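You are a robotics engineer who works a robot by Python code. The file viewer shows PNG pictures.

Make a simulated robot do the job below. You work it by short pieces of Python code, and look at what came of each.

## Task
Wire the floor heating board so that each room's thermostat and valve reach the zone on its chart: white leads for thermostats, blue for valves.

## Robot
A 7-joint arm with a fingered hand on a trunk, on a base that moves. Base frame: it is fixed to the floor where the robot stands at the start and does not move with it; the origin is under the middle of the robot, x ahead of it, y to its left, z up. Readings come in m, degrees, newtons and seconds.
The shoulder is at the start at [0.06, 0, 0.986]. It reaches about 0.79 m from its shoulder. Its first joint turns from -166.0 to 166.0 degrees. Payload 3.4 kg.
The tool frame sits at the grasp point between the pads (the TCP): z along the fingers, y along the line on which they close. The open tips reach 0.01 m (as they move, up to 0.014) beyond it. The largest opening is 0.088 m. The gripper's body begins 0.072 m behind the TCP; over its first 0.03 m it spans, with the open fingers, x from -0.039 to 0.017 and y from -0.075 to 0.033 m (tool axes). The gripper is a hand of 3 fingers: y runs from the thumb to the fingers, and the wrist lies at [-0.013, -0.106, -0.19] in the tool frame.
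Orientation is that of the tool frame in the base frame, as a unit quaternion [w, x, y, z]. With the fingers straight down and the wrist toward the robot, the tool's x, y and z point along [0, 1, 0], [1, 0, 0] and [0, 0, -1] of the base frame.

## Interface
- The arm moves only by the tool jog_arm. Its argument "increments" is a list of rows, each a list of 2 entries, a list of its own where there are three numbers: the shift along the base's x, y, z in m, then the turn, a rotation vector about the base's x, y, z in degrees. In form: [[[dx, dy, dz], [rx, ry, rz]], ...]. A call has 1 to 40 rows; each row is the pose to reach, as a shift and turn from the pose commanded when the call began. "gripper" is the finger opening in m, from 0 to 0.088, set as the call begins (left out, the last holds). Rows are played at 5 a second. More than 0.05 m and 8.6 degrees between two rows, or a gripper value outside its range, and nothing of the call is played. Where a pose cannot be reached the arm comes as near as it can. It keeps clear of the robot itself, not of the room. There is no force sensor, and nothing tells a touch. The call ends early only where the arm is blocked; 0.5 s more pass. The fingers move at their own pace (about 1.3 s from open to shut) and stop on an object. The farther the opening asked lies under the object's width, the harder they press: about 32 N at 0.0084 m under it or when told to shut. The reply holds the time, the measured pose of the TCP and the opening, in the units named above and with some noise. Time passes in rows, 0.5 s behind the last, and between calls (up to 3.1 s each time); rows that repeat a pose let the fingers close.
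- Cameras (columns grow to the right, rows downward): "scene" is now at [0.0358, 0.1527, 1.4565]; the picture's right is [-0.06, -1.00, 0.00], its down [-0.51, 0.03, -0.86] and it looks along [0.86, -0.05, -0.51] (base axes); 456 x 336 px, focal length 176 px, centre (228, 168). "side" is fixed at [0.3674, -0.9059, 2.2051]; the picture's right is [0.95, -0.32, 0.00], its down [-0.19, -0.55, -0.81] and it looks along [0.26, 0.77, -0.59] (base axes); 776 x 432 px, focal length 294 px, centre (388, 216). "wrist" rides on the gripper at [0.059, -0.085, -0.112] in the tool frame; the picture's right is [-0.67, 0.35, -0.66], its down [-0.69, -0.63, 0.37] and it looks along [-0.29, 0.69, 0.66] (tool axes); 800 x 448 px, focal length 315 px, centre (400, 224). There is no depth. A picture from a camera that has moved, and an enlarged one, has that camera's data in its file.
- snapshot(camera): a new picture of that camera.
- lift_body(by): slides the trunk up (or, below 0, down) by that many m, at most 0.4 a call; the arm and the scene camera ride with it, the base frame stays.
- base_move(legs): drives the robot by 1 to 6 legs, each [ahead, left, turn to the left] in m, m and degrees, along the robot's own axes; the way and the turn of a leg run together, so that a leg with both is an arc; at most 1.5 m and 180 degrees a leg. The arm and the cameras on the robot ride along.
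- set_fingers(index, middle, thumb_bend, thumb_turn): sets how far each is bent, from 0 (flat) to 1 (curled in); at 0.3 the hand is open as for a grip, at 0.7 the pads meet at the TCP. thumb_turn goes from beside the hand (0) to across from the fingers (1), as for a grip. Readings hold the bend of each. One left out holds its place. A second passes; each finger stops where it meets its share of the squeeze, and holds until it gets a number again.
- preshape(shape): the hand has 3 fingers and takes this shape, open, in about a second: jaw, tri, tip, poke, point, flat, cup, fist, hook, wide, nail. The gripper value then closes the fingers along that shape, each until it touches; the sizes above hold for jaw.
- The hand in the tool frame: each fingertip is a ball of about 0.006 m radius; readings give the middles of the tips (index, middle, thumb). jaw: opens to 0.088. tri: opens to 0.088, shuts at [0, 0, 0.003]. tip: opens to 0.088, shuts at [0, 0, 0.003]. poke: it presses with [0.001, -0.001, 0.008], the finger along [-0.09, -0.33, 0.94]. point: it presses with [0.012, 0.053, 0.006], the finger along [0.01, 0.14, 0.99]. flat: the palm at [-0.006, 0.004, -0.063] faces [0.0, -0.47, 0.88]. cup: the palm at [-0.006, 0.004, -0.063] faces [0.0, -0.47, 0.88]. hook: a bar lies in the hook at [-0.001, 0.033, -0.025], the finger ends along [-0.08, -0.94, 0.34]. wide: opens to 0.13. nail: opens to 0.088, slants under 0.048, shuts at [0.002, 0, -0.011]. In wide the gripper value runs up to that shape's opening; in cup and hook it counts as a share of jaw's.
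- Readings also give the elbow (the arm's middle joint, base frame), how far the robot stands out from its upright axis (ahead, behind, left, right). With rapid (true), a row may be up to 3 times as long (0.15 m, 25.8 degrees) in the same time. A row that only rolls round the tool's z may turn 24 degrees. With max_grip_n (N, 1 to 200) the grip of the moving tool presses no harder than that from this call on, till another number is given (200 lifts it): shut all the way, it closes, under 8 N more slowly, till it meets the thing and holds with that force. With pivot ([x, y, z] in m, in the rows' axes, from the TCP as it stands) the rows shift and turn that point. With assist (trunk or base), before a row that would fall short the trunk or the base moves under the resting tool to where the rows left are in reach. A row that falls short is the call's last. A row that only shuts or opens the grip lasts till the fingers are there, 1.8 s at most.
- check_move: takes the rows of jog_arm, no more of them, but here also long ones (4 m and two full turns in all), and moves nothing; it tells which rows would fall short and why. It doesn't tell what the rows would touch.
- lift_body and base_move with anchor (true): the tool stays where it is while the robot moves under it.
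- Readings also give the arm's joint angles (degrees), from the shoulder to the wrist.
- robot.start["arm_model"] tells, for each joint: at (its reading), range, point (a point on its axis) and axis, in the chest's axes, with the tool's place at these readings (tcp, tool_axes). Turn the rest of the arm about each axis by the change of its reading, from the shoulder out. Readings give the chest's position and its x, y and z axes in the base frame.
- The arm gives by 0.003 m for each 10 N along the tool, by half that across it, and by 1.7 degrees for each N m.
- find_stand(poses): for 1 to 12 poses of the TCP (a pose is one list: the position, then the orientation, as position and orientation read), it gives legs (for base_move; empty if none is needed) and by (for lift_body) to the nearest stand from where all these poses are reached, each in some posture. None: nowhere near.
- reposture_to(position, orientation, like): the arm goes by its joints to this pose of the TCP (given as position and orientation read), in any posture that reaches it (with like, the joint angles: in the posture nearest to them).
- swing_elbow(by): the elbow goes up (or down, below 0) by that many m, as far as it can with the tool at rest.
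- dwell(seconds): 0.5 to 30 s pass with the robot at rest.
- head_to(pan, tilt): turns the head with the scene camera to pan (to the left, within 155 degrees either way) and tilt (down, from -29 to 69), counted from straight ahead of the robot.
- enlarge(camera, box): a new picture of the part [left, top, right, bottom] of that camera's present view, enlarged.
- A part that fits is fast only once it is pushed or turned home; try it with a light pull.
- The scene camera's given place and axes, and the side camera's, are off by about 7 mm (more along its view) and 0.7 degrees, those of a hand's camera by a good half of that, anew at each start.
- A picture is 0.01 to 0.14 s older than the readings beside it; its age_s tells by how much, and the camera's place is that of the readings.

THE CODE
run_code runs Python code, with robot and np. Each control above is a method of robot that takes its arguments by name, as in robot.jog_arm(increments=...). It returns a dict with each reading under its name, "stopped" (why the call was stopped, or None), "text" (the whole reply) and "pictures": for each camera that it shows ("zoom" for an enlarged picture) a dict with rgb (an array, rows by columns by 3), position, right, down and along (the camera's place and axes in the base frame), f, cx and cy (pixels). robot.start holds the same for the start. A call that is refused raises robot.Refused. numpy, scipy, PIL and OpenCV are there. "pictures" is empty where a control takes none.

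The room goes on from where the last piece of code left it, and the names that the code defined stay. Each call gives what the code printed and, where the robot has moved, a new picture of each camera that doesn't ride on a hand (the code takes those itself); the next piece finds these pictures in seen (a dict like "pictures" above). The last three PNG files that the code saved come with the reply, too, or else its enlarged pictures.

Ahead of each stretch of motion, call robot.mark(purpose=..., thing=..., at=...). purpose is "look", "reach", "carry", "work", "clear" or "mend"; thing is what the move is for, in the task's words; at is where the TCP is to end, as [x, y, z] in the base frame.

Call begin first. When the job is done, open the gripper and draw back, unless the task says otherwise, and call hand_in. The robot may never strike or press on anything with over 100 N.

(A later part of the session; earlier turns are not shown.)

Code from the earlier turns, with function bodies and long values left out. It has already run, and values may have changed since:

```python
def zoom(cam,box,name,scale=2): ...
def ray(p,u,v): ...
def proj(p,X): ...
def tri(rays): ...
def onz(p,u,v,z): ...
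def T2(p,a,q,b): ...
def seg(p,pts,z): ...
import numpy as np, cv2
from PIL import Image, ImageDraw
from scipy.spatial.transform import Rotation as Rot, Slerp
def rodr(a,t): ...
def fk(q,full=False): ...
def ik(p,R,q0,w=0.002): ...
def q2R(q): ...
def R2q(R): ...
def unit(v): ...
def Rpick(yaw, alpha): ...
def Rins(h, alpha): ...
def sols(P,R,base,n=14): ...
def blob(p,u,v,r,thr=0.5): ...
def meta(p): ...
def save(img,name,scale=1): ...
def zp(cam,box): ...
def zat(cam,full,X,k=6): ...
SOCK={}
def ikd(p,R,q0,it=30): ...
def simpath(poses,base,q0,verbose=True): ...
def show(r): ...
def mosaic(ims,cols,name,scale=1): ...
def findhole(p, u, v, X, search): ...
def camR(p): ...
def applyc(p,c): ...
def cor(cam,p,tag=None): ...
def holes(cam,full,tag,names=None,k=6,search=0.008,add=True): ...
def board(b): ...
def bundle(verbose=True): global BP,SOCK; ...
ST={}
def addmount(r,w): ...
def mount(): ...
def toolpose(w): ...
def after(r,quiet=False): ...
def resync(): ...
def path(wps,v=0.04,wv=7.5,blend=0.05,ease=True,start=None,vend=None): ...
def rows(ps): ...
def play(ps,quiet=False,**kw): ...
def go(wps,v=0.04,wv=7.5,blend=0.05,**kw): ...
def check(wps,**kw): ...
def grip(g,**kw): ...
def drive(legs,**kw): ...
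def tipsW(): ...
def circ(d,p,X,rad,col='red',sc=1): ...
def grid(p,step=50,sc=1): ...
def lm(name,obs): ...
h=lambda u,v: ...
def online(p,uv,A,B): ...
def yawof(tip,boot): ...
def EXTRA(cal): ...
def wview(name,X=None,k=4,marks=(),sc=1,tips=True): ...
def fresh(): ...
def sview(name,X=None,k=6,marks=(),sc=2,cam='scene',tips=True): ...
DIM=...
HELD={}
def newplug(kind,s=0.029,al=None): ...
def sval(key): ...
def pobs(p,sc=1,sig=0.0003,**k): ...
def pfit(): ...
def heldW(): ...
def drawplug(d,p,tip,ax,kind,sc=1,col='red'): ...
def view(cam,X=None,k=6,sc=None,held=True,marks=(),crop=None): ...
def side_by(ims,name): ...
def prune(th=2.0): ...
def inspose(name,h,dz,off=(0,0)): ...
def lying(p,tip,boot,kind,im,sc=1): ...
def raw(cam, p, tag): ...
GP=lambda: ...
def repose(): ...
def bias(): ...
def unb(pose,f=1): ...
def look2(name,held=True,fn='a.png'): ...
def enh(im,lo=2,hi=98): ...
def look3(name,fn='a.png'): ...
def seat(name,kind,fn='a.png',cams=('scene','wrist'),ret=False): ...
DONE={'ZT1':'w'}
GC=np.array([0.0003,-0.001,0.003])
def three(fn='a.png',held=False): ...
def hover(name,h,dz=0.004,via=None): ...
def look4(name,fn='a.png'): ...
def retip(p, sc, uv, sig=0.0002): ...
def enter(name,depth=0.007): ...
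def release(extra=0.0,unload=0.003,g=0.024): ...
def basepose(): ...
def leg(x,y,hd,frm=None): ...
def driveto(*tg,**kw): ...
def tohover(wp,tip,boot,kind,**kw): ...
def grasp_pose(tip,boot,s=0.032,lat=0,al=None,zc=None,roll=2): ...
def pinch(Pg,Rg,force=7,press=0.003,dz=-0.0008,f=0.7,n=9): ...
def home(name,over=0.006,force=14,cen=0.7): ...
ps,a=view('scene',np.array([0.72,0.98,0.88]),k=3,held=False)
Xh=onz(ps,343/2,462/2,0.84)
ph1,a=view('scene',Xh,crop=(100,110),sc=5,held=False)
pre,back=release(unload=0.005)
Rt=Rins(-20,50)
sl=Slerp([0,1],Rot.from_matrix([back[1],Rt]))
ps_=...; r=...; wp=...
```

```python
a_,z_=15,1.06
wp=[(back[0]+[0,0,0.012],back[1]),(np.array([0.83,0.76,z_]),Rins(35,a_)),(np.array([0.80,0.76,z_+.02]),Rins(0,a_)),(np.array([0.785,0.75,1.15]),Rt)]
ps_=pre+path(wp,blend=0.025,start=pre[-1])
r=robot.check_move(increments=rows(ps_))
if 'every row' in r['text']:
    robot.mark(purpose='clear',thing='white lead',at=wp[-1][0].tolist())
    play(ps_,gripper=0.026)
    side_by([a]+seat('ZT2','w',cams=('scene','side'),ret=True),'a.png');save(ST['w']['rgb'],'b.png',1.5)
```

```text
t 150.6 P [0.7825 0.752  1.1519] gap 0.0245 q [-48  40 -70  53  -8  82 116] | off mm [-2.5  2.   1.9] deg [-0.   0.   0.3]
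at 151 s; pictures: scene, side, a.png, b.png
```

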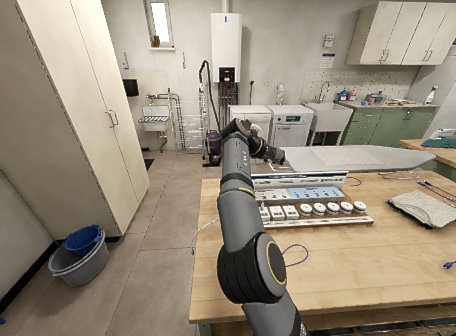

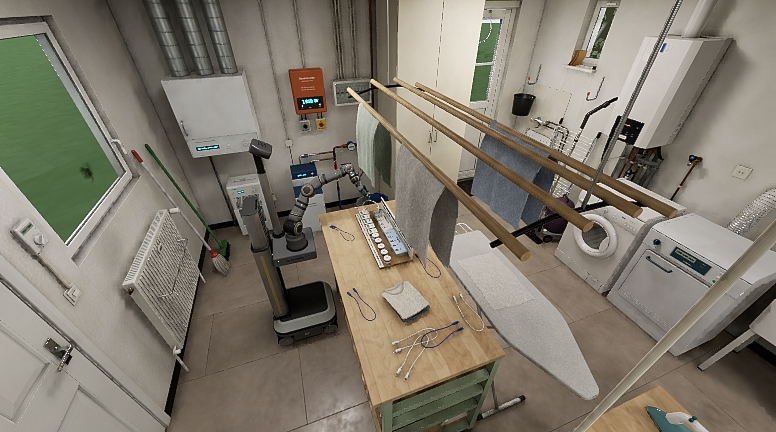

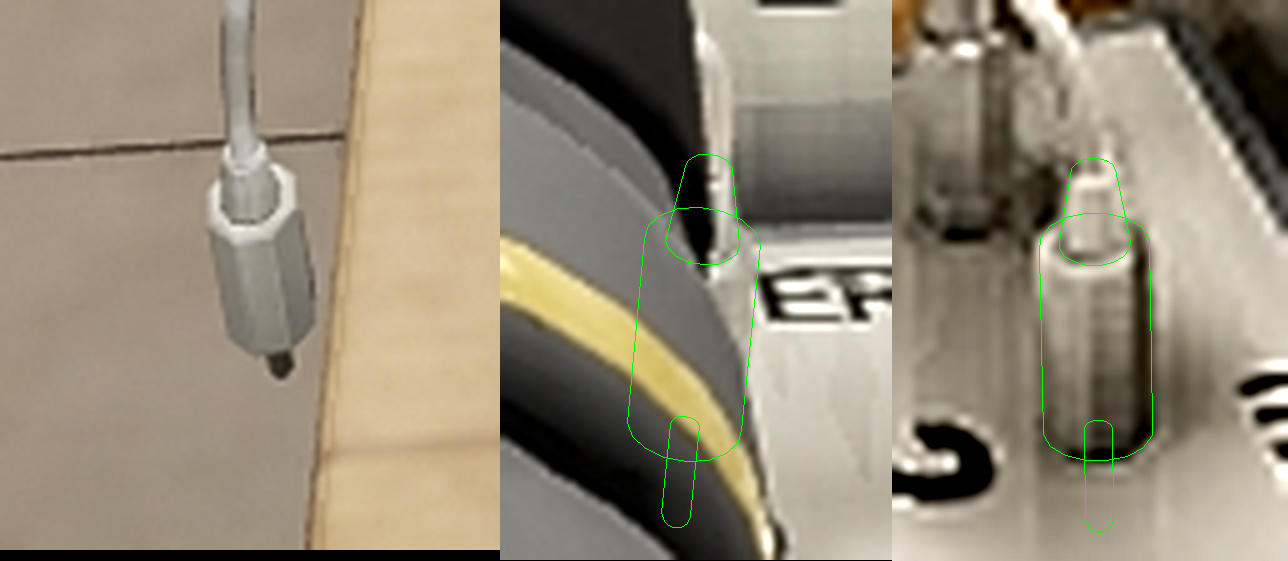

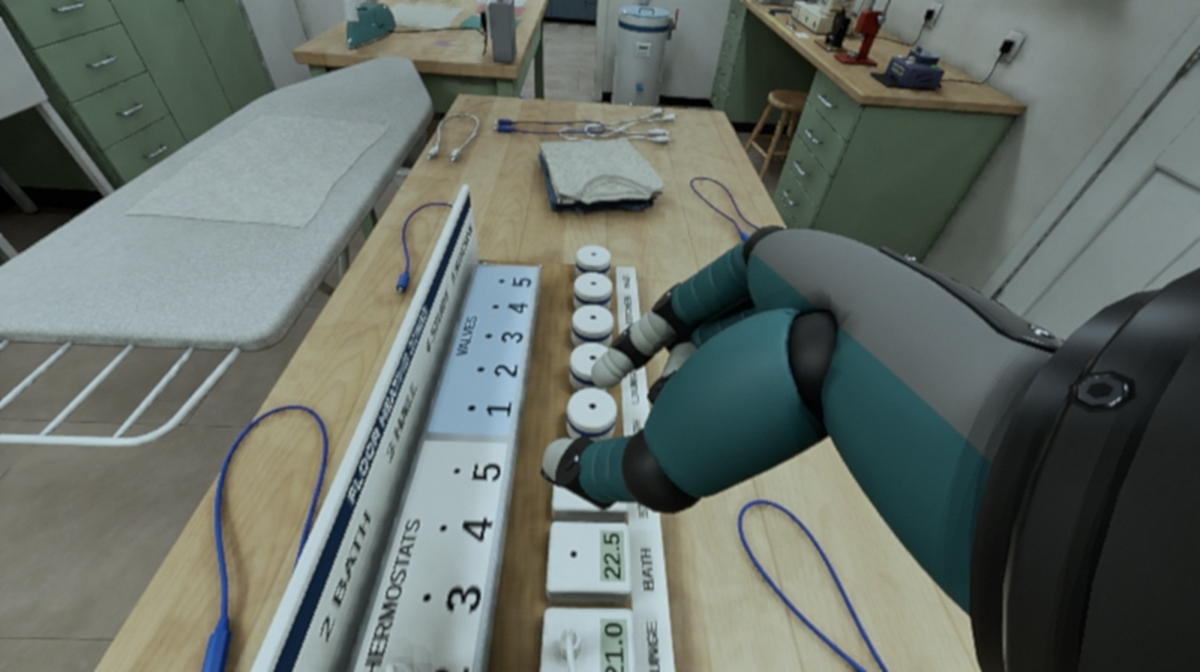

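```python
fresh()
res,_=holes('wrist',ST['w'],ST['tag'],names=[k for k in SOCK if k not in DONE],k=4,search=0.004);print([o[3] for o in res]);e=prune(3)
wc=cor('wrist',ST['w'],ST['tag'])
for nm,pts in (('B5',[(212,668),(222,620),(220,500),(245,430),(295,406),(326,440),(300,552)]),('BB',[(399,293),(407,272),(403,235),(420,208),(450,204)])):
    print(nm,[onz(wc,u/1.5,v/1.5,0.885)[:2].round(3).tolist() for u,v in pts])
print('back edge',[onz(wc,u/1.5,v/1.5,0.8815)[:2].round(3).tolist() for u,v in ((100,670),(330,290),(458,96))])
print('iron rest/board',[onz(wc,u/1.5,v/1.5,0.86)[:2].round(3).tolist() for u,v in ((240,350),(130,441),(0,438),(432,110))])
ph1,a=view('scene',Xh,crop=(100,110),sc=5,held=False)
robot.mark(purpose='mend',thing='white lead',at=[0.66,1.055,0.83])
driveto((0.203,0.98,-0.23))
ph2,b=view('scene',Xh,crop=(100,110),sc=5,held=False);side_by([a,b],'a.png')
```

```text
['ZT3', 'ZT4', 'ZT5', 'ZV1', 'V1', 'ZV2', 'ZV3', 'ZV4', 'V2', 'V3', 'ZV5', 'V4', 'V5', 'T4']
dropped []
board [ 0.8828  0.6208  0.0184 -0.0951 -0.1071  0.9304  0.9244  0.9385  0.046   0.059   0.1231 -0.1231  0.1501 -0.1501] 
 sd [0.0004 0.0003 0.0007 0.0001 0.0001 0.0005 0.0005 0.0005 0.     0.     0.0001 0.0001 0.0001 0.0001]
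scene mm [-2.3  2.9 11.3] deg [ 0.06 -0.36 -0.29] sd [0.6 0.8 0.7] [0.06 0.04 0.03]
side mm [-3.4 -0.3  7.6] deg [ 0.08 -0.08  0.02] sd [2.  1.7 2. ] [0.05 0.05 0.06]
wrist mm [-1.9  2.  -3.5] deg [-0.48 -0.33  0.13] sd [0.3 0.3 0.4] [0.03 0.04 0.04]
('scene', 32) 7 rms 0.03 max 0.09 [-0.  -0.1  0.1] [ 0.01 -0.   -0.  ]
('wrist', 1) 17 rms 0.53 max 1.74 [-0.4 -0.  -0.1] [ 0.01 -0.03  0.01]
('wrist', 13) 7 rms 0.10 max 0.18 [0.5 0.3 0.3] [-0.02  0.02 -0.04]
('wrist', 15) 1 rms 0.07 max 0.09 [-0.2  0.6 -0.2] [-0.01 -0.    0.  ]
('wrist', 2) 4 rms 0.89 max 1.57 [ 0.2  0.5 -0. ] [-0.01  0.   -0.  ]
('wrist', 27) 2 rms 1.32 max 1.93 [ 0.3 -0.4  0.1] [ 0.01  0.01 -0.  ]
('wrist', 32) 4 rms 0.14 max 0.26 [-0.8 -0.4 -0.4] [ 0.   -0.02  0.01]
('wrist', 62) 14 rms 0.07 max 0.19 [-0.1 -0.1  0.3] [0.   0.02 0.03]
side rms 0.41
B5 [[1.022, 0.777], [1.031, 0.749], [1.083, 0.663], [1.099, 0.594], [1.068, 0.564], [1.022, 0.601], [0.999, 0.702]]
BB [[1.024, 0.384], [1.027, 0.34], [1.059, 0.254], [1.057, 0.175], [1.014, 0.157]]
back edge [[1.094, 0.78], [1.111, 0.382], [1.119, -0.354]]
iron rest/board [[1.182, 0.472], [1.217, 0.596], [1.334, 0.6], [1.173, -0.313]]
t 154.5 P [0.7839 0.9499 1.1511] gap 0.0245 q [-48  40 -70  54  -8  81 116]
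base [ 0.2023  0.9828 -0.0414]
at 155 s; pictures: scene, side, a.png
```

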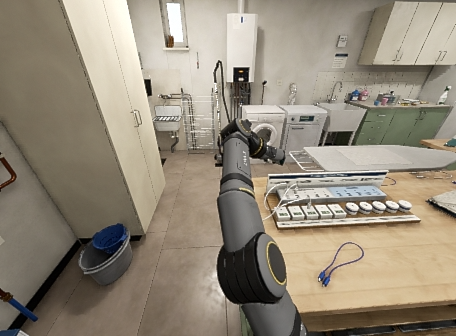

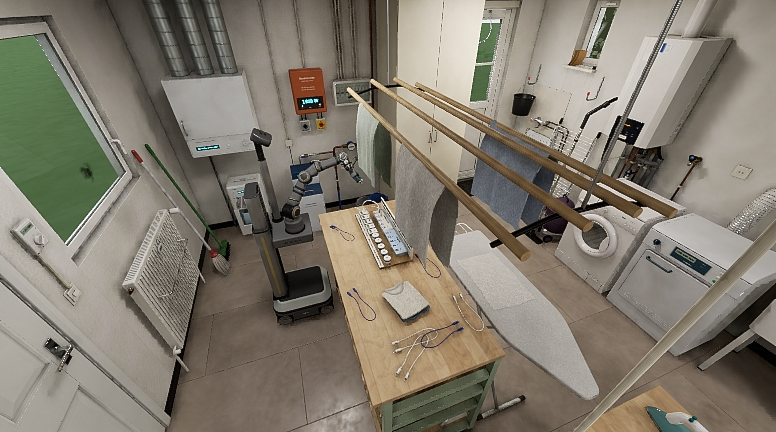

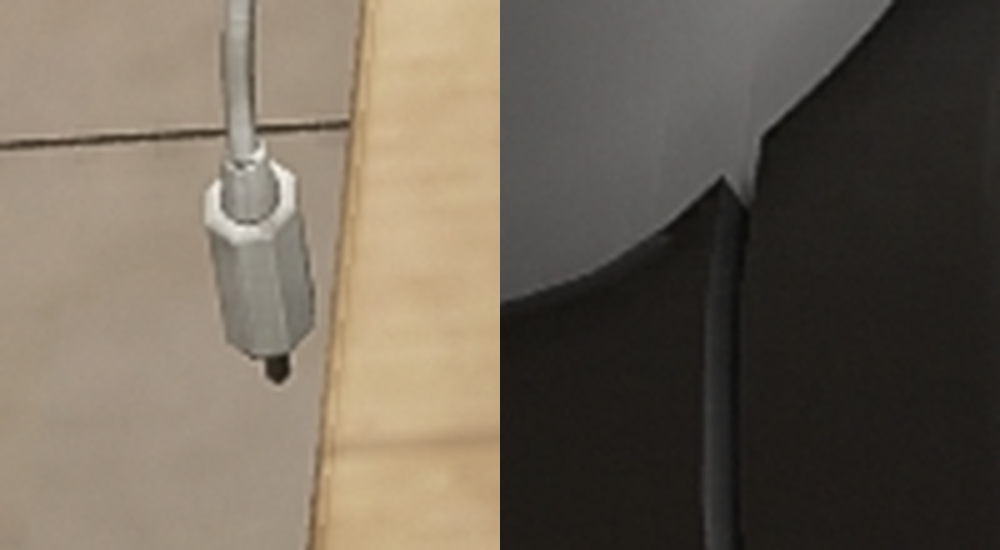

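```python
o,d=ray(ph1,258/5,270/5)
for wd in (0.012,0.013):
    zc=wd*ph1['f']/(100/5);print(o+d*zc/(d@ph1['along']))
Xh=o+d*(0.0125*ph1['f']/20)/(d@ph1['along'])
Rg=Rins(-50,35);Pp=Xh-Rg[:,2]*0.09
wp=[(np.array([0.68,1.11,1.05]),Rins(-40,42)),(Pp+[0,0,0.03],Rg),(Pp,Rg)]
r=check(wp+[(Xh,Rg)])
if 'every row' in r['text']:
    robot.mark(purpose='reach',thing='white lead',at=Xh.tolist())
    go(wp,blend=0.04);pw,b=view('wrist',Xh,k=3,sc=1,held=False);ps,a=view('scene',Xh,crop=(130,110),sc=4,held=False);side_by([a,b],'a.png')
```

```text
[0.6454 1.047  0.8658]
[0.6786 1.0559 0.8173]
every row is in reach
fingertips at the last pose, as now bent (base frame): [[0.648, 1.037, 0.841], [0.639, 1.083, 0.86], [0.678, 1.063, 0.843]]
t 158.8 P [0.6134 1.1103 0.8941] gap 0.0245 q [-92  80 -83  89  18  93 167] | off mm [-1.2  2.4  0.9] deg [ 0.3 -0.2  0.1]
at 159 s; pictures: scene, side, a.png
```

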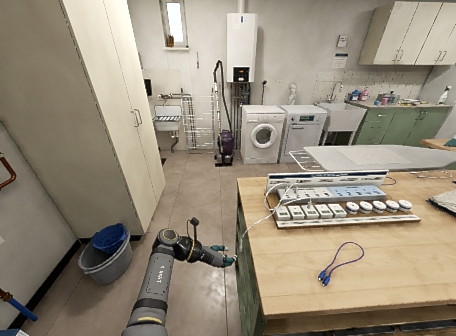

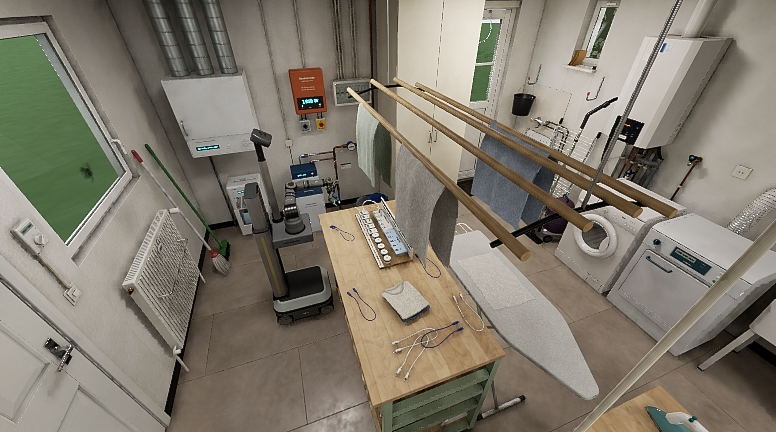

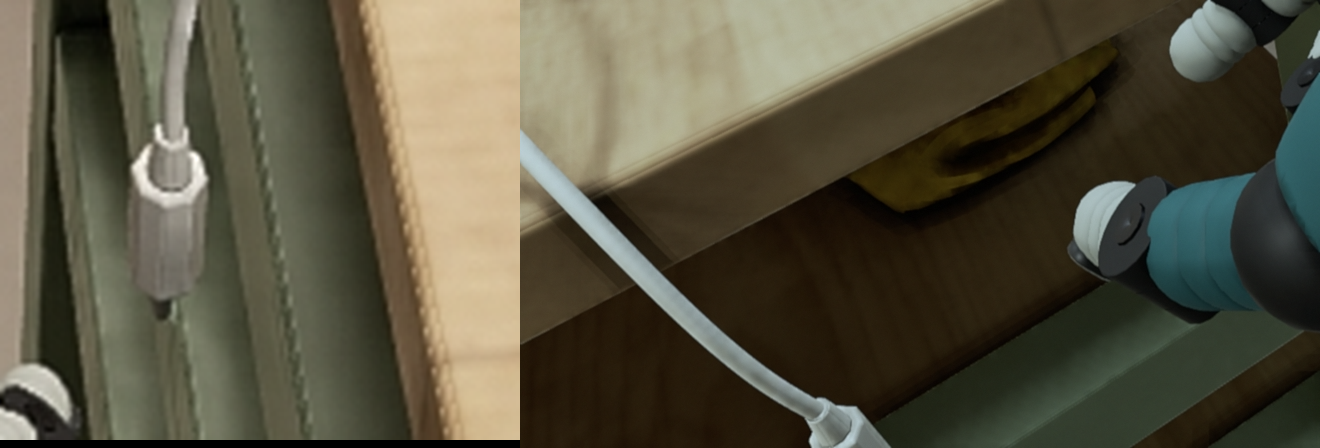

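```python
tH,e1=tri([ray(ph1,278/5,383/5),ray(ps,162/4,319/4)]);bH,e2=tri([ray(ph1,245/5,153/5),ray(ps,171/4,136/4),ray(pw,300,408)])
print(tH,e1,bH,e2,np.linalg.norm(tH-bH),unit(tH-bH))
pw,b=view('wrist',(tH+bH)/2,k=4,sc=1,held=False);lying(pw,tH,bH,'w',b);b.save('a.png')
print('edge',[onz(ps,u/4,v/4,0.8815) for u,v in ((365,0),(455,438))])
```

```text
[0.6967 1.0604 0.7658] [np.float64(2.3531879935916526e-05), np.float64(2.3531879935699096e-05)] [0.6995 1.0604 0.8123] [np.float64(0.0002317186483384995), np.float64(0.00027920932284850644), np.float64(0.0004847362083364711)] 0.04665297677355568 [-0.0596  0.0001 -0.9982]
edge [array([0.672 , 1.0361, 0.8815]), array([0.6   , 1.0344, 0.8815])]
at 159 s; pictures: a.png
```

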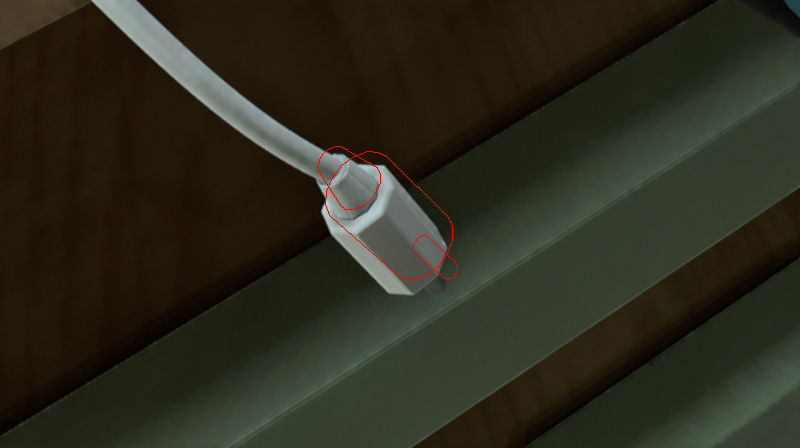

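```python
tH,e1=tri([ray(ph1,278/5,383/5),ray(ps,162/4,319/4),ray(pw,440,294),ray(pw,440,294)]);bH,e2=tri([ray(ph1,245/5,153/5),ray(ps,171/4,136/4),ray(pw,333,169)])
dH=unit(tH-bH);print(tH,e1,bH,np.linalg.norm(tH-bH),dH)
def airgrasp(h,al,s=0.031,deep=0.002):
    R=Rins(h,al);dn=np.array([0,0,-1.]);R=rodr(unit(np.cross(dn,dH)),np.arccos(dn@dH))@R
    out=np.cross(R[:,1],dH);out*=np.sign(out@R[:,2]);G=bH+dH*(0.0495-s)+out*deep
    return G-R@GC,R,out
for h_ in (-50,-40,-30):
    Pg,Rg,out=airgrasp(h_,42);wp=[(Pg-out*0.035+[0,0,0.01],Rg),(Pg,Rg)]
    r=robot.check_move(increments=rows(path(wp,v=0.02,blend=0.015)));print(h_,r['text'].split('\n')[0],out)
    if 'every row' in r['text']: break
if 'every row' in r['text']:
    go(wp,v=0.02,blend=0.015);print(ST['r']['fingertips'],np.round((ST['P']-Pg)*1e3,1))
    pw,b=view('wrist',GP(),k=4.5,sc=1,held=False);lying(pw,tH,bH,'w',b);ps,a=view('scene',GP(),crop=(100,90),sc=5,held=False);side_by([a,b],'a.png')
```

```text
[0.7005 1.0604 0.7611] [np.float64(0.0010942499752328492), np.float64(0.0007442364589984036), np.float64(0.000613858829026529), np.float64(0.000613858829026529)] [0.6998 1.0604 0.8121] 0.05097292770827331 [ 0.0125 -0.0001 -0.9999]
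-50 every row is in reach [ 0.6427 -0.766   0.0081]
t 161.1 P [0.696  1.0601 0.7969] gap 0.0245 q [-71  87 -74  74  25  85 166] | off mm [-3.  -0.   1.5] deg [0.1 0.  0. ]
[[-0.0005, 0.0194, 0.0042], [-0.0074, -0.0033, -0.0394], [0.0011, -0.0197, 0.0031]] [-3.  -0.   1.5]
at 161 s; pictures: scene, side, a.png
```

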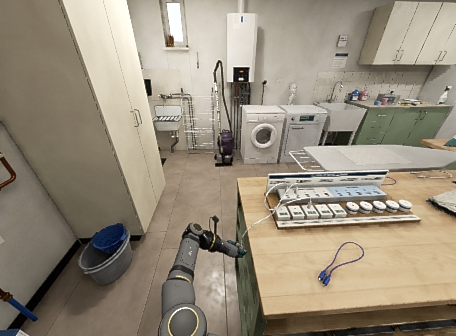

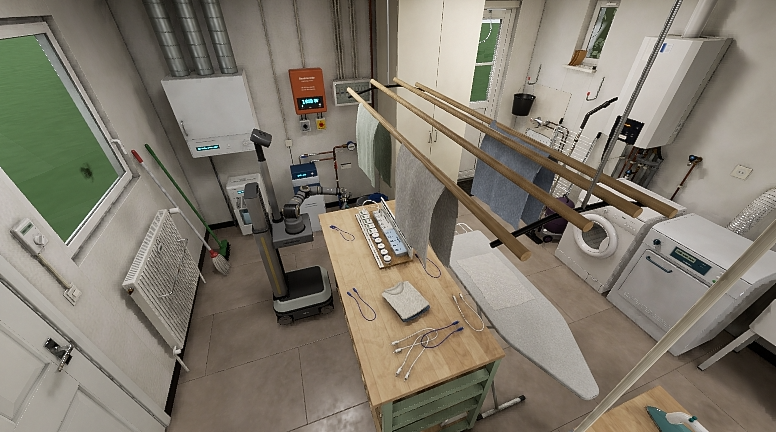

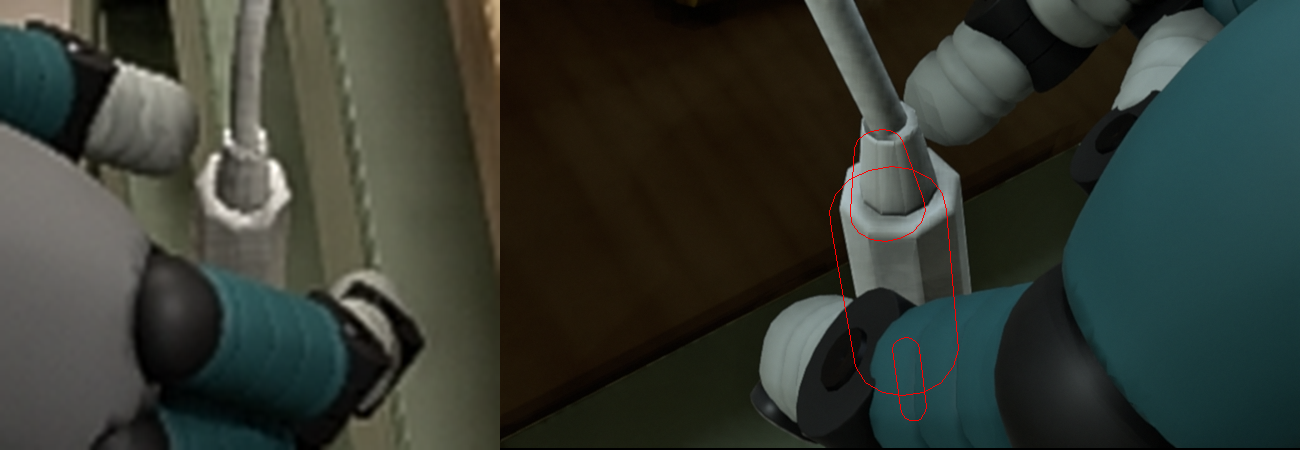

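```python
c0,R0=ST['cP'].copy(),ST['cR'].copy()
play([(c0+out*0.001,R0)]*4,gripper=0.0,max_grip_n=9);print(ST['r']['fingertips'])
pw,b=view('wrist',GP(),k=5,crop=(450,448),held=False);b.save('b.png')
ft=np.array(ST['r']['fingertips']);gap=np.linalg.norm(ft[0]-ft[2]);print(gap)
AL=38;newplug('w',s=0.030,al=38)
P1,R1=inspose('T4',42,0.035)
wp=[(c0+[-0.005,0.015,0.06],R0),(np.array([0.68,1.07,0.97]),Rins(-35,40)),(np.array([0.68,0.92,1.02]),Rins(5,38)),(P1+[-0.06,0.02,0.02],R1),(P1,R1)]
r=check(wp,v=0.032)
if 'every row' in r['text'] and 0.018<gap<0.024:
    robot.mark(purpose='carry',thing='white lead',at=(SOCK['T4']+[0,0,0.017]).tolist())
    go(wp,v=0.032,blend=0.025);print(ST['r']['fingertips']);ps,pd,pw=three()
```

```text
t 164.5 P [0.6959 1.0599 0.7971] gap 0.0002 q [-71  87 -74  74  25  85 166] | off mm [-3.7  0.6  1.7] deg [ 0.1 -0.   0. ]
[[0.0044, 0.0023, 0.0029], [-0.0078, -0.0026, -0.0446], [0.0, -0.0065, 0.0026]]
0.009843271813782244
every row is in reach
fingertips at the last pose, as now bent (base frame): [[0.787, 0.713, 0.997], [0.75, 0.681, 1.014], [0.783, 0.708, 0.99]]
at 165 s; pictures: scene, side, b.png
```

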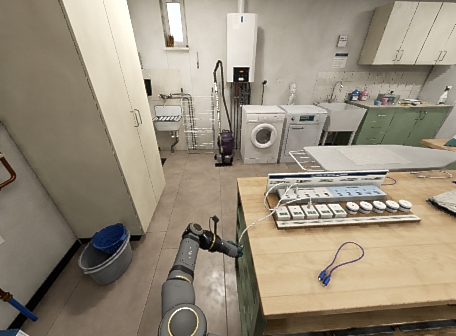

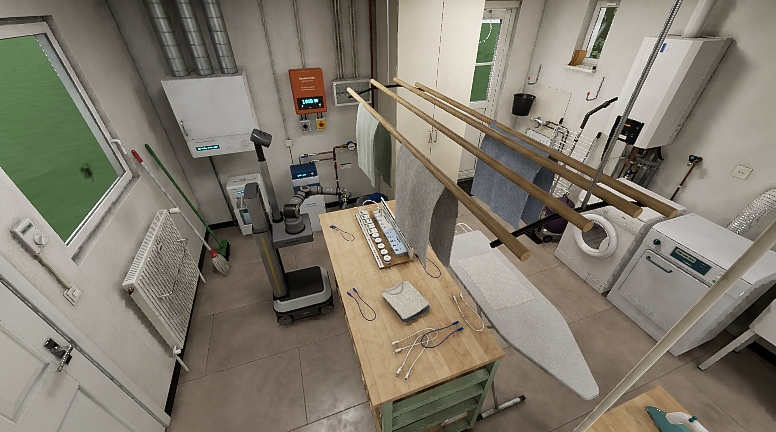

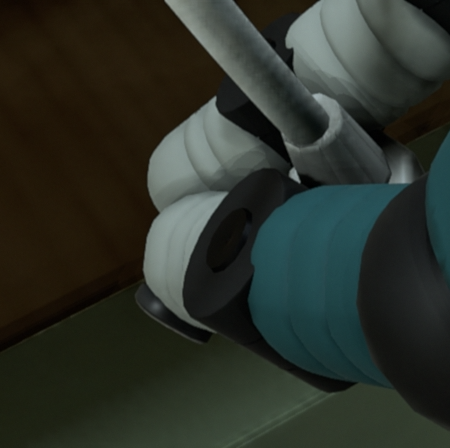

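```python
HELD.clear()
robot.mark(purpose='mend',thing='white lead',at=ST['P'].tolist())
play([(c0-out*0.002,R0)]*2,gripper=0.022);print(ST['r']['fingertips'])
```

```text
t 165.8 P [0.6966 1.0636 0.797 ] gap 0.0106 q [-71  87 -74  74  25  85 166] | off mm [-1.1  2.   1.6] deg [ 0.2 -0.1  0.1]
[[0.0055, 0.012, 0.0044], [-0.0078, -0.0029, -0.0437], [-0.0011, -0.0124, 0.0022]]
at 166 s; pictures: scene, side
```

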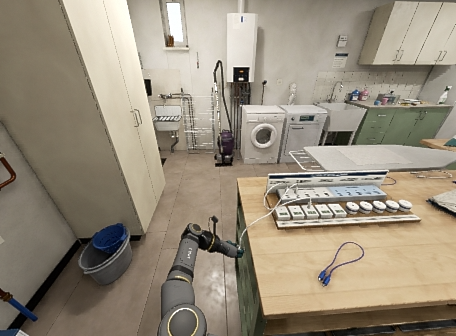

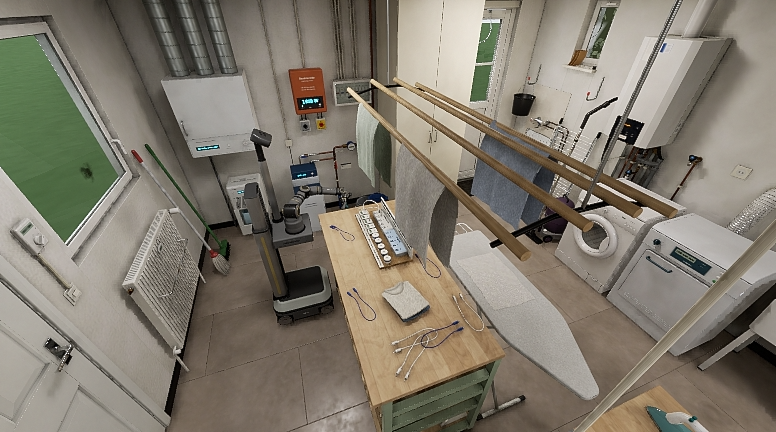

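```python
fresh()
pw,b=view('wrist',GP(),k=4.5,sc=1,held=False);ps,a=view('scene',GP(),crop=(100,90),sc=5,held=False)
for im,p,s in ((a,ps,5),(b,pw,1)):
    d=ImageDraw.Draw(im)
    for x in tipsW()[::2]: circ(d,p,x,0.0055,'yellow',s)
side_by([a,b],'a.png')
```

```text
at 168 s; pictures: a.png
```

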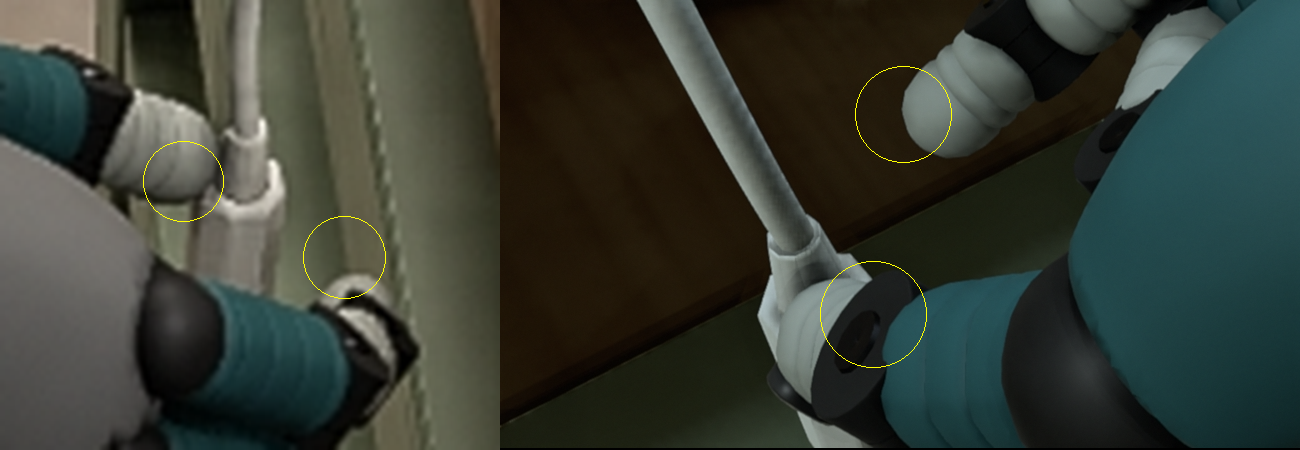

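```python
bH,e2=tri([ray(ps,245/5,133/5),ray(pw,294,236)]);print(bH,e2)
pw,b=view('wrist',bH-[0,0,0.025],k=4.5,sc=1,held=False);ps,a=view('scene',bH-[0,0,0.02],crop=(100,90),sc=5,held=False)
dH=np.array([0,0,-1.]);tH=bH+dH*0.0495
lying(pw,tH,bH,'w',b);lying(ps,tH,bH,'w',a,5);side_by([a,b],'a.png')
print(robot.check_move(increments=[[[0,0,0],[0,0,0]]])['text'])
```

```text
[0.7104 1.0617 0.8001] [np.float64(0.000438319632499936), np.float64(0.00043831963249956916)]
every row is in reach
fingertips at the last pose, as now bent (base frame): [[0.685, 1.049, 0.795], [0.676, 1.09, 0.819], [0.711, 1.073, 0.796]]
at 169 s; pictures: scene, side, a.png
```

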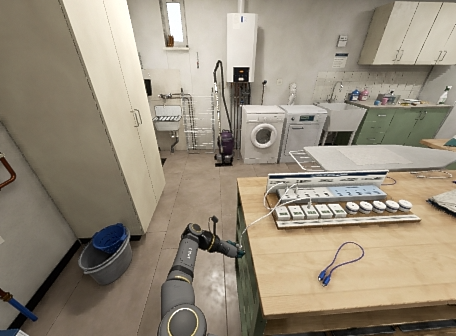

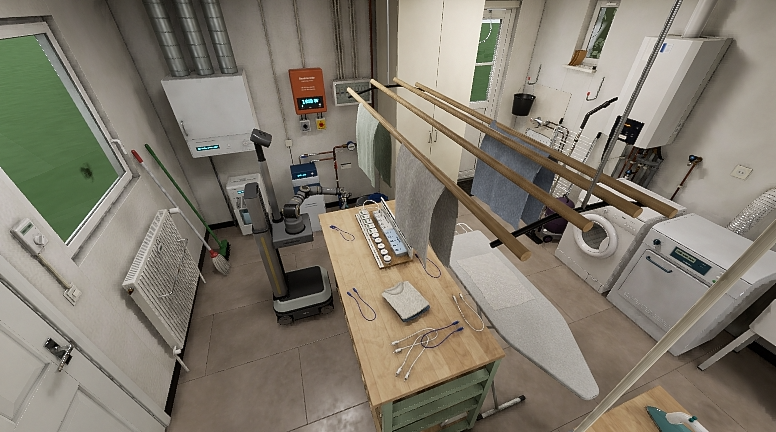

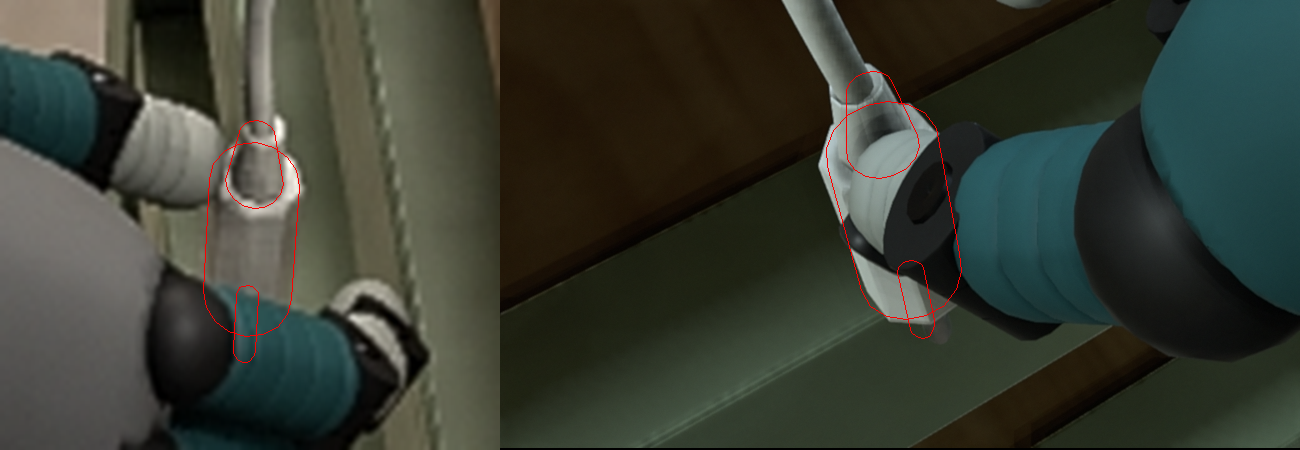

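```python
o,d=ray(pw,441,343);tH=o+d*((tH-o)@d);dH=unit(tH-bH);print(dH)
Pg,Rg,out=airgrasp(-50,42,s=0.030,deep=0.0)
b_=np.array([-0.002,0.001,0.0016])
go([(Pg-b_,Rg)],v=0.008);print(ST['r']['fingertips'],np.round((ST['P']-Pg)*1e3,1))
pw,b=view('wrist',GP(),k=4.5,sc=1,held=False);ps,a=view('scene',GP(),crop=(100,90),sc=5,held=False)
lying(pw,tH,bH,'w',b);lying(ps,tH,bH,'w',a,5)
for im,p,s in ((a,ps,5),(b,pw,1)):
    d=ImageDraw.Draw(im)
    for x in tipsW()[::2]: circ(d,p,x,0.0055,'yellow',s)
side_by([a,b],'a.png');print(tipsW(),bH+dH*0.0195)
```

```text
[-0.0255  0.0415 -0.9988]
t 170.3 P [0.7079 1.064  0.7829] gap 0.0217 q [-67  87 -73  69  26  86 166] | off mm [-1.7  1.3  2. ] deg [-0.2 -0.3  0. ]
[[0.0, 0.0168, 0.0038], [-0.0069, -0.0031, -0.0395], [0.0001, -0.0189, 0.0019]] [0.3 0.3 0.4]
[array([0.6968, 1.0511, 0.7801]), array([0.6889, 1.0912, 0.8057]), array([0.7233, 1.0751, 0.7818])] [0.7099 1.0625 0.7807]
at 170 s; pictures: scene, side, a.png
```

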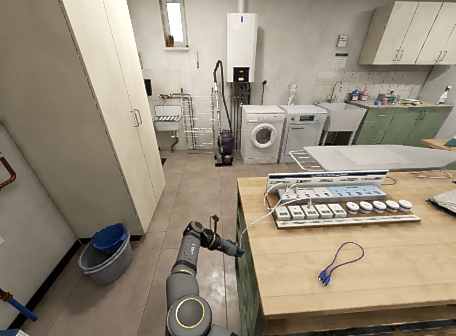

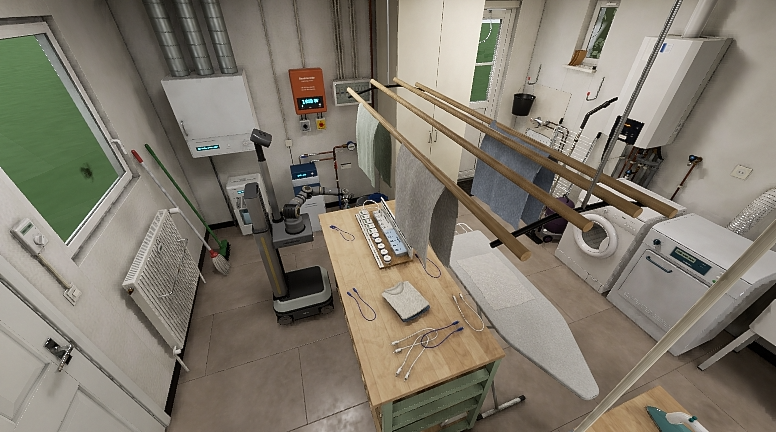

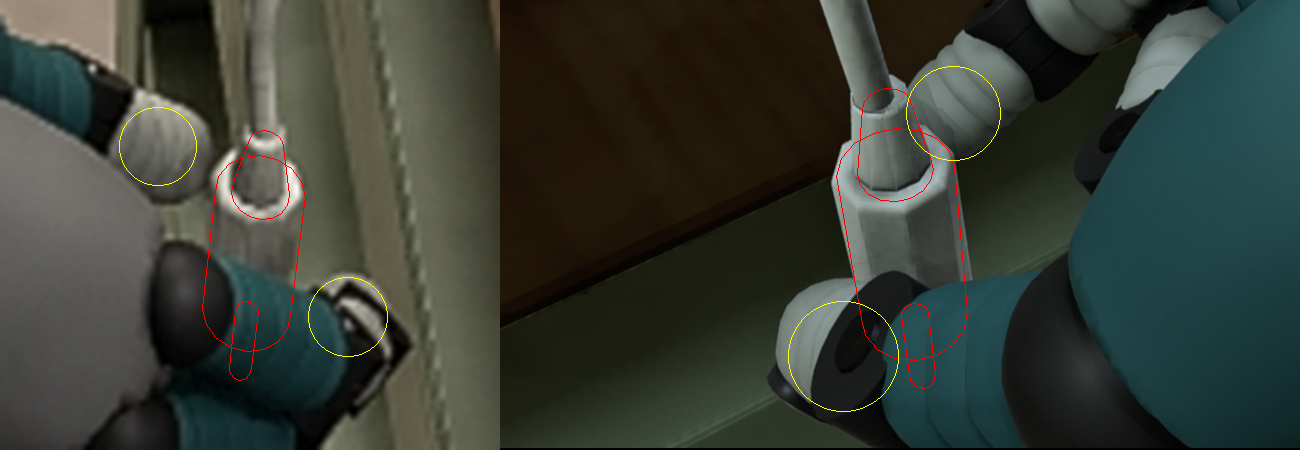

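```python
c0,R0=ST['cP'].copy(),ST['cR'].copy()
play([(c0,R0)],gripper=0.0,max_grip_n=7);print(ST['r']['fingertips'])
pw,b=view('wrist',GP(),k=5,crop=(450,448),held=False);b.save('b.png')
ft=np.array(ST['r']['fingertips']);gap=np.linalg.norm(ft[0]-ft[2]);print(gap)
```

```text
t 171.9 P [0.7081 1.0641 0.7831] gap 0.0094 q [-67  87 -73  69  26  86 166] | off mm [-1.5  1.4  2.2] deg [-0.1 -0.3  0. ]
[[0.0013, 0.009, 0.003], [-0.0069, -0.0031, -0.0449], [0.0001, -0.0114, 0.0018]]
0.02047046653107838
at 172 s; pictures: scene, side, b.png
```

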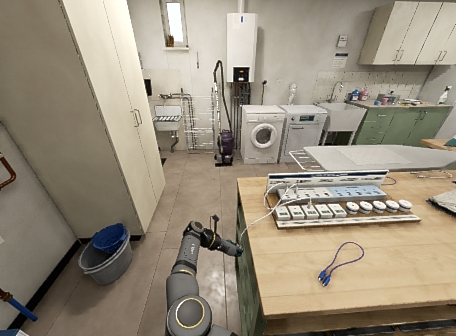

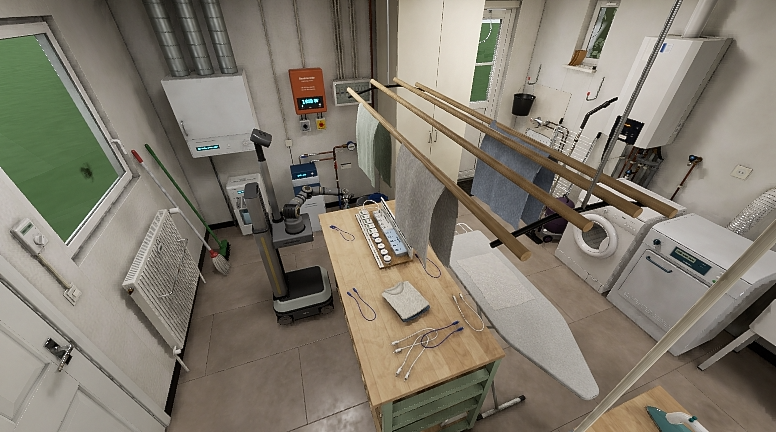

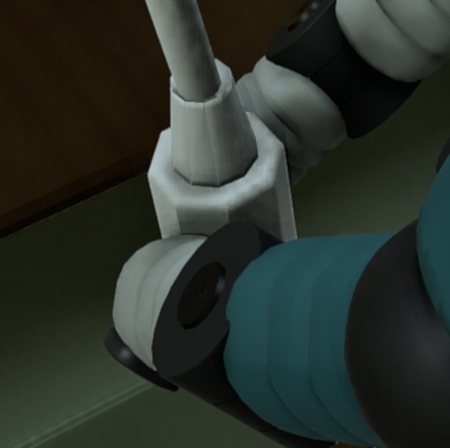

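```python
AL=38;newplug('w',s=0.030,al=38)
P1,R1=inspose('T4',42,0.03)
wp=[(c0+[-0.005,0.015,0.07],R0),(np.array([0.68,1.07,0.97]),Rins(-35,40)),(np.array([0.68,0.92,1.02]),Rins(5,38)),(P1+[-0.06,0.02,0.02],R1),(P1,R1)]
r=check(wp,v=0.032)
if 'every row' in r['text']:
    robot.mark(purpose='carry',thing='white lead',at=(SOCK['T4']+[0,0,0.017]).tolist())
    go(wp,v=0.032,blend=0.025,max_grip_n=9);print(ST['r']['fingertips']);ps,pd,pw=three()
```

```text
every row is in reach
fingertips at the last pose, as now bent (base frame): [[0.792, 0.704, 0.986], [0.752, 0.684, 1.01], [0.777, 0.718, 0.986]]
t 177.4 P [0.7839 0.7077 0.9871] gap 0.0084 q [  2  42 -58  87 103  58 -29] | off mm [-1.2  0.1  1.7] deg [ 0.   0.2 -0.2]
[[0.0013, 0.009, 0.003], [-0.0072, -0.0014, -0.0493], [0.0001, -0.0106, 0.0023]]
at 178 s; pictures: scene, side, a.png
```

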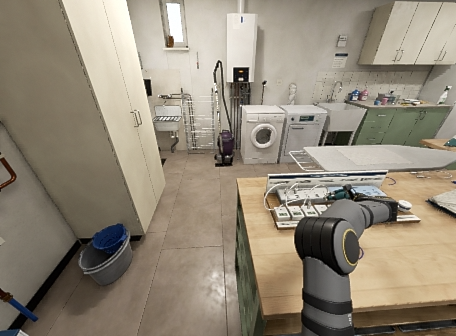

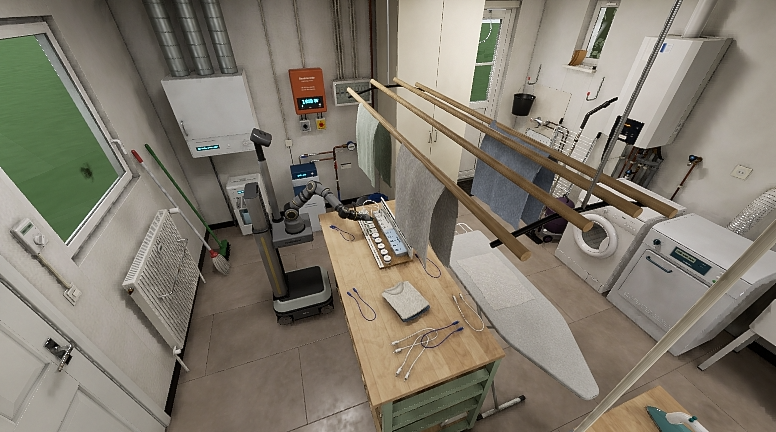

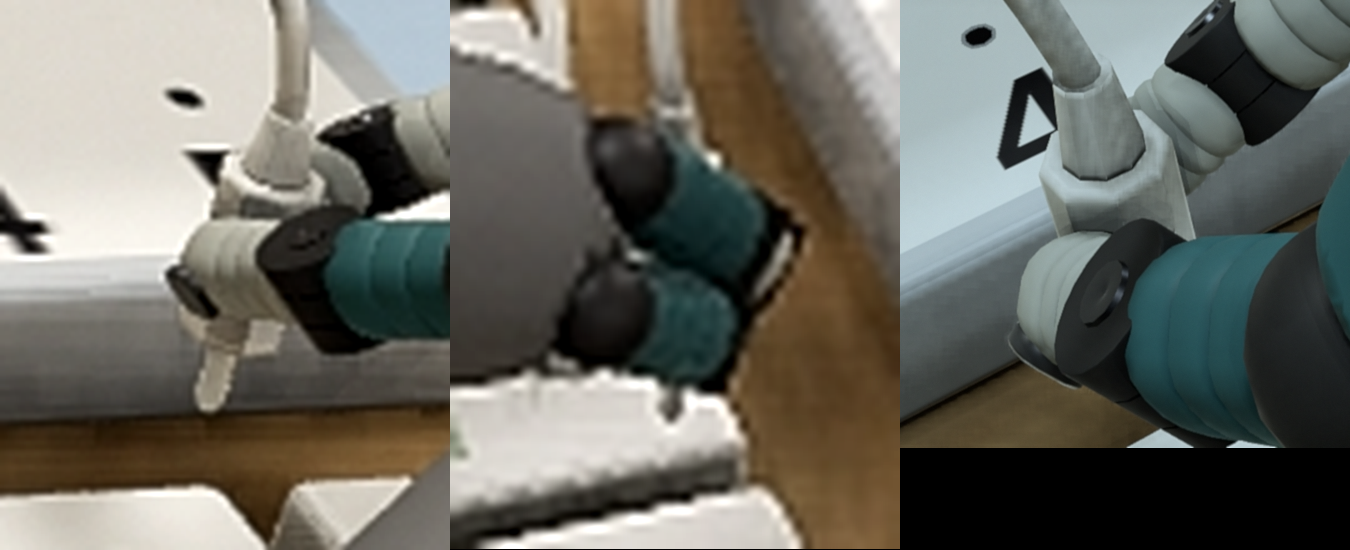

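```python
def fit3(ps,pd,pw,s={},d={},w={}):
    if s: pobs(ps,5,**s)
    if d: pobs(pd,9,sig=0.0005,**d)
    if w: pobs(pw,1,sig=0.0005,**w)
    pfit();print(heldW())
def hover(name,h,dz=0.004,via=None):
    dp,dR=bias();P1,R1=inspose(name,h,dz);b=np.array([dp[0]*.8,dp[1]*.8,0.001])
    wp=([(P1-b+[0,0,via],R1)] if via else [])+[(P1-b,R1)]
    go(wp,v=0.015,blend=0.012);print(ST['r']['fingertips'])
fit3(ps,pd,pw,dict(tip=(206,412),boot=(287,116)),dict(tip=(222,419),boot=(218,105)),dict(boot=(184,76),rear=(207,158)))
hover('T4',42);ps,pd,pw=look4('T4')
```

```text
tip(tool) mm [-24.4  -1.6  18.5] sd [0.2 0.4 0.3] side -0.3 pitch 3.6 deg s 29.7 res [-0.2 -1.4 -1.  -0.2 -1.3  1.   0.4 -0.1  1.2  0.7  1.2 -0.2 -0.8  0.5 -0.1 -0.1  0.3]
(array([0.7825, 0.7087, 0.9565]), array([-0.0529, -0.0369, -0.9979]))
t 179.0 P [0.7849 0.7089 0.9608] gap 0.0084 q [  4  44 -54  90 110  58 -36] | off mm [-2.   1.   2.8] deg [-0.2 -0.  -0.2]
[[0.0013, 0.009, 0.003], [-0.0072, -0.0014, -0.0493], [0.0001, -0.0106, 0.0023]]
tip-hole mm [-1.   0.8  5.7] axis [ 0.0004 -0.0029 -1.    ]
at 179 s; pictures: scene, side, a.png
```

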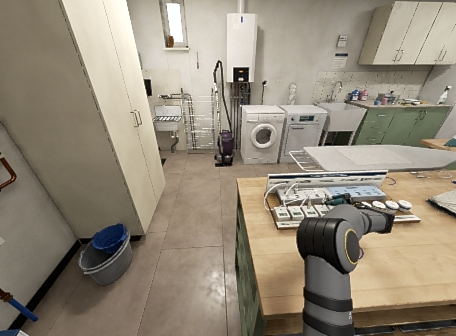

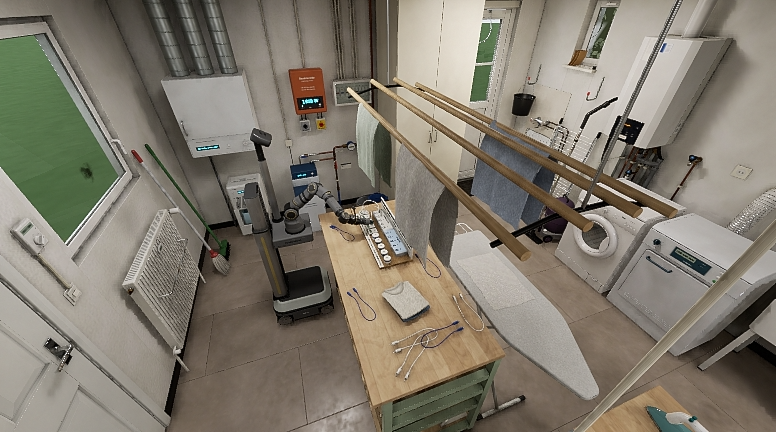

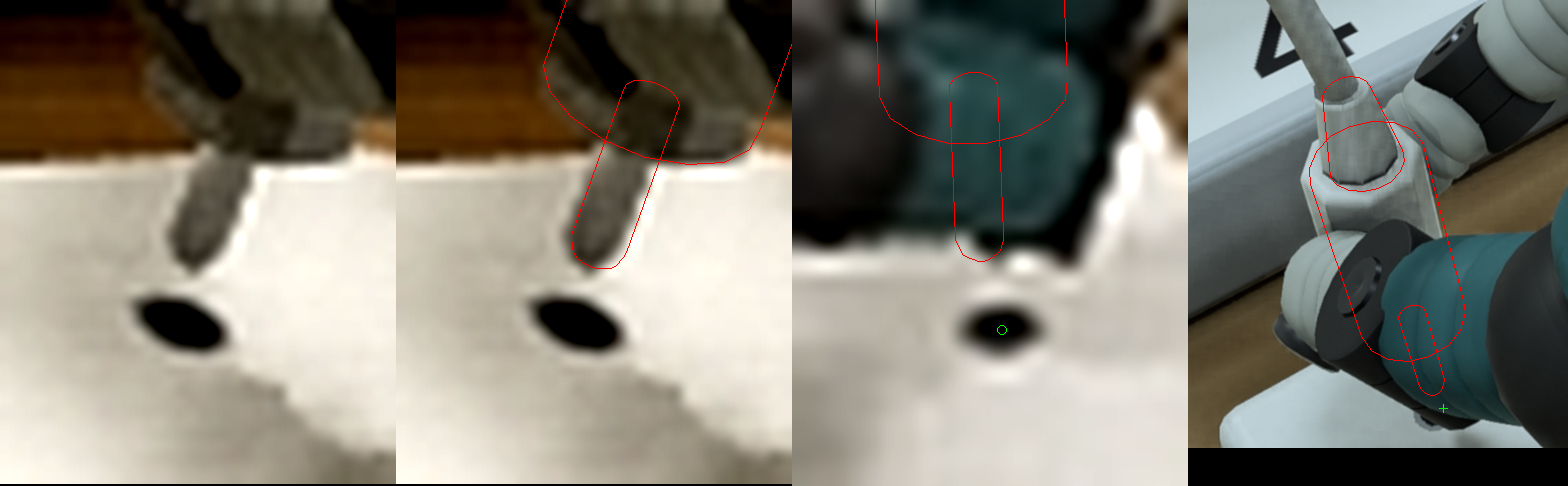

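```python
BOX=[330,190,490,280]
def bootpatch():
    p=zp('wrist',BOX);t,d=heldW();return p
def plugshift(p0,uv0):
    p1=zp('wrist',BOX);g0=cv2.GaussianBlur(p0['rgb'].astype(np.float32).mean(2),(0,0),1.2);g1=cv2.GaussianBlur(p1['rgb'].astype(np.float32).mean(2),(0,0),1.2)
    f=lambda g: np.hypot(cv2.Sobel(g,cv2.CV_32F,1,0),cv2.Sobel(g,cv2.CV_32F,0,1))**.5
    u,v=int(uv0[0]),int(uv0[1]);T=f(g0)[max(v-42,0):v+42,max(u-42,0):u+42];m=cv2.matchTemplate(f(g1),T,cv2.TM_CCOEFF_NORMED);_,sc,_,loc=cv2.minMaxLoc(m)
    return np.array([loc[0]-max(u-42,0),loc[1]-max(v-42,0)])*0.145/p1['f']*1e3,sc
def plugin(name,depth=0.006,auto=True):
    global BOX
    t,d=heldW();D=DIM[HELD['kind']];Xr=t-d*(D['pin']+D['body']+0.002);u,v=proj(cor('wrist',ST['w']),Xr);BOX=[u-80,v-45,u+80,v+45]
    p0=zp('wrist',BOX);uv0=proj(cor('wrist',p0),Xr)
    enter(name,depth);sh,sc=plugshift(p0,uv0);dz=(heldW()[0]-SOCK[name])[2];print('plug shift mm',sh.round(1),'score %.2f'%sc,'depth %.1f'%(dz*1e3))
    if auto and np.linalg.norm(sh)<1.8 and sc>0.45 and dz<-0.0035:
        home(name);DONE[name]=HELD['kind'];seat(name,HELD['kind'],cams=('scene','side','wrist'));return True
    global ps,pd,pw
    ps,pd,pw=look4(name);return False
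retip(ps,11,(193,270));plugin('T4')
```

```text
retip [-0.2  0.2 -0.4]
shift [ 1.2 -1.  -5.3]
t 180.6 P [0.7848 0.7086 0.9492] gap 0.0085 q [  4  46 -54  90 112  59 -37] | off mm [-3.4  1.7  3.5] deg [-0.  -0.1 -0.2]
[[0.0013, 0.009, 0.003], [-0.0072, -0.0014, -0.0493], [0.0009, -0.0112, 0.0019]] [-1.3  0.8 -6.2]
plug shift mm [-0.7 -0.7] score 0.92 depth -6.2
t 182.2 P [0.7859 0.7066 0.9383] gap 0.0085 q [  5  47 -52  90 114  59 -39] | off mm [-3.2  0.3  6.4] deg [-0.  -0.3 -0.2]
[[0.0004, 0.0076, 0.0037], [-0.0072, -0.0014, -0.0493], [0.0029, -0.0105, 0.0022]] [ -0.1  -1.2 -17.1]
at 182 s; pictures: scene, side, a.png
```

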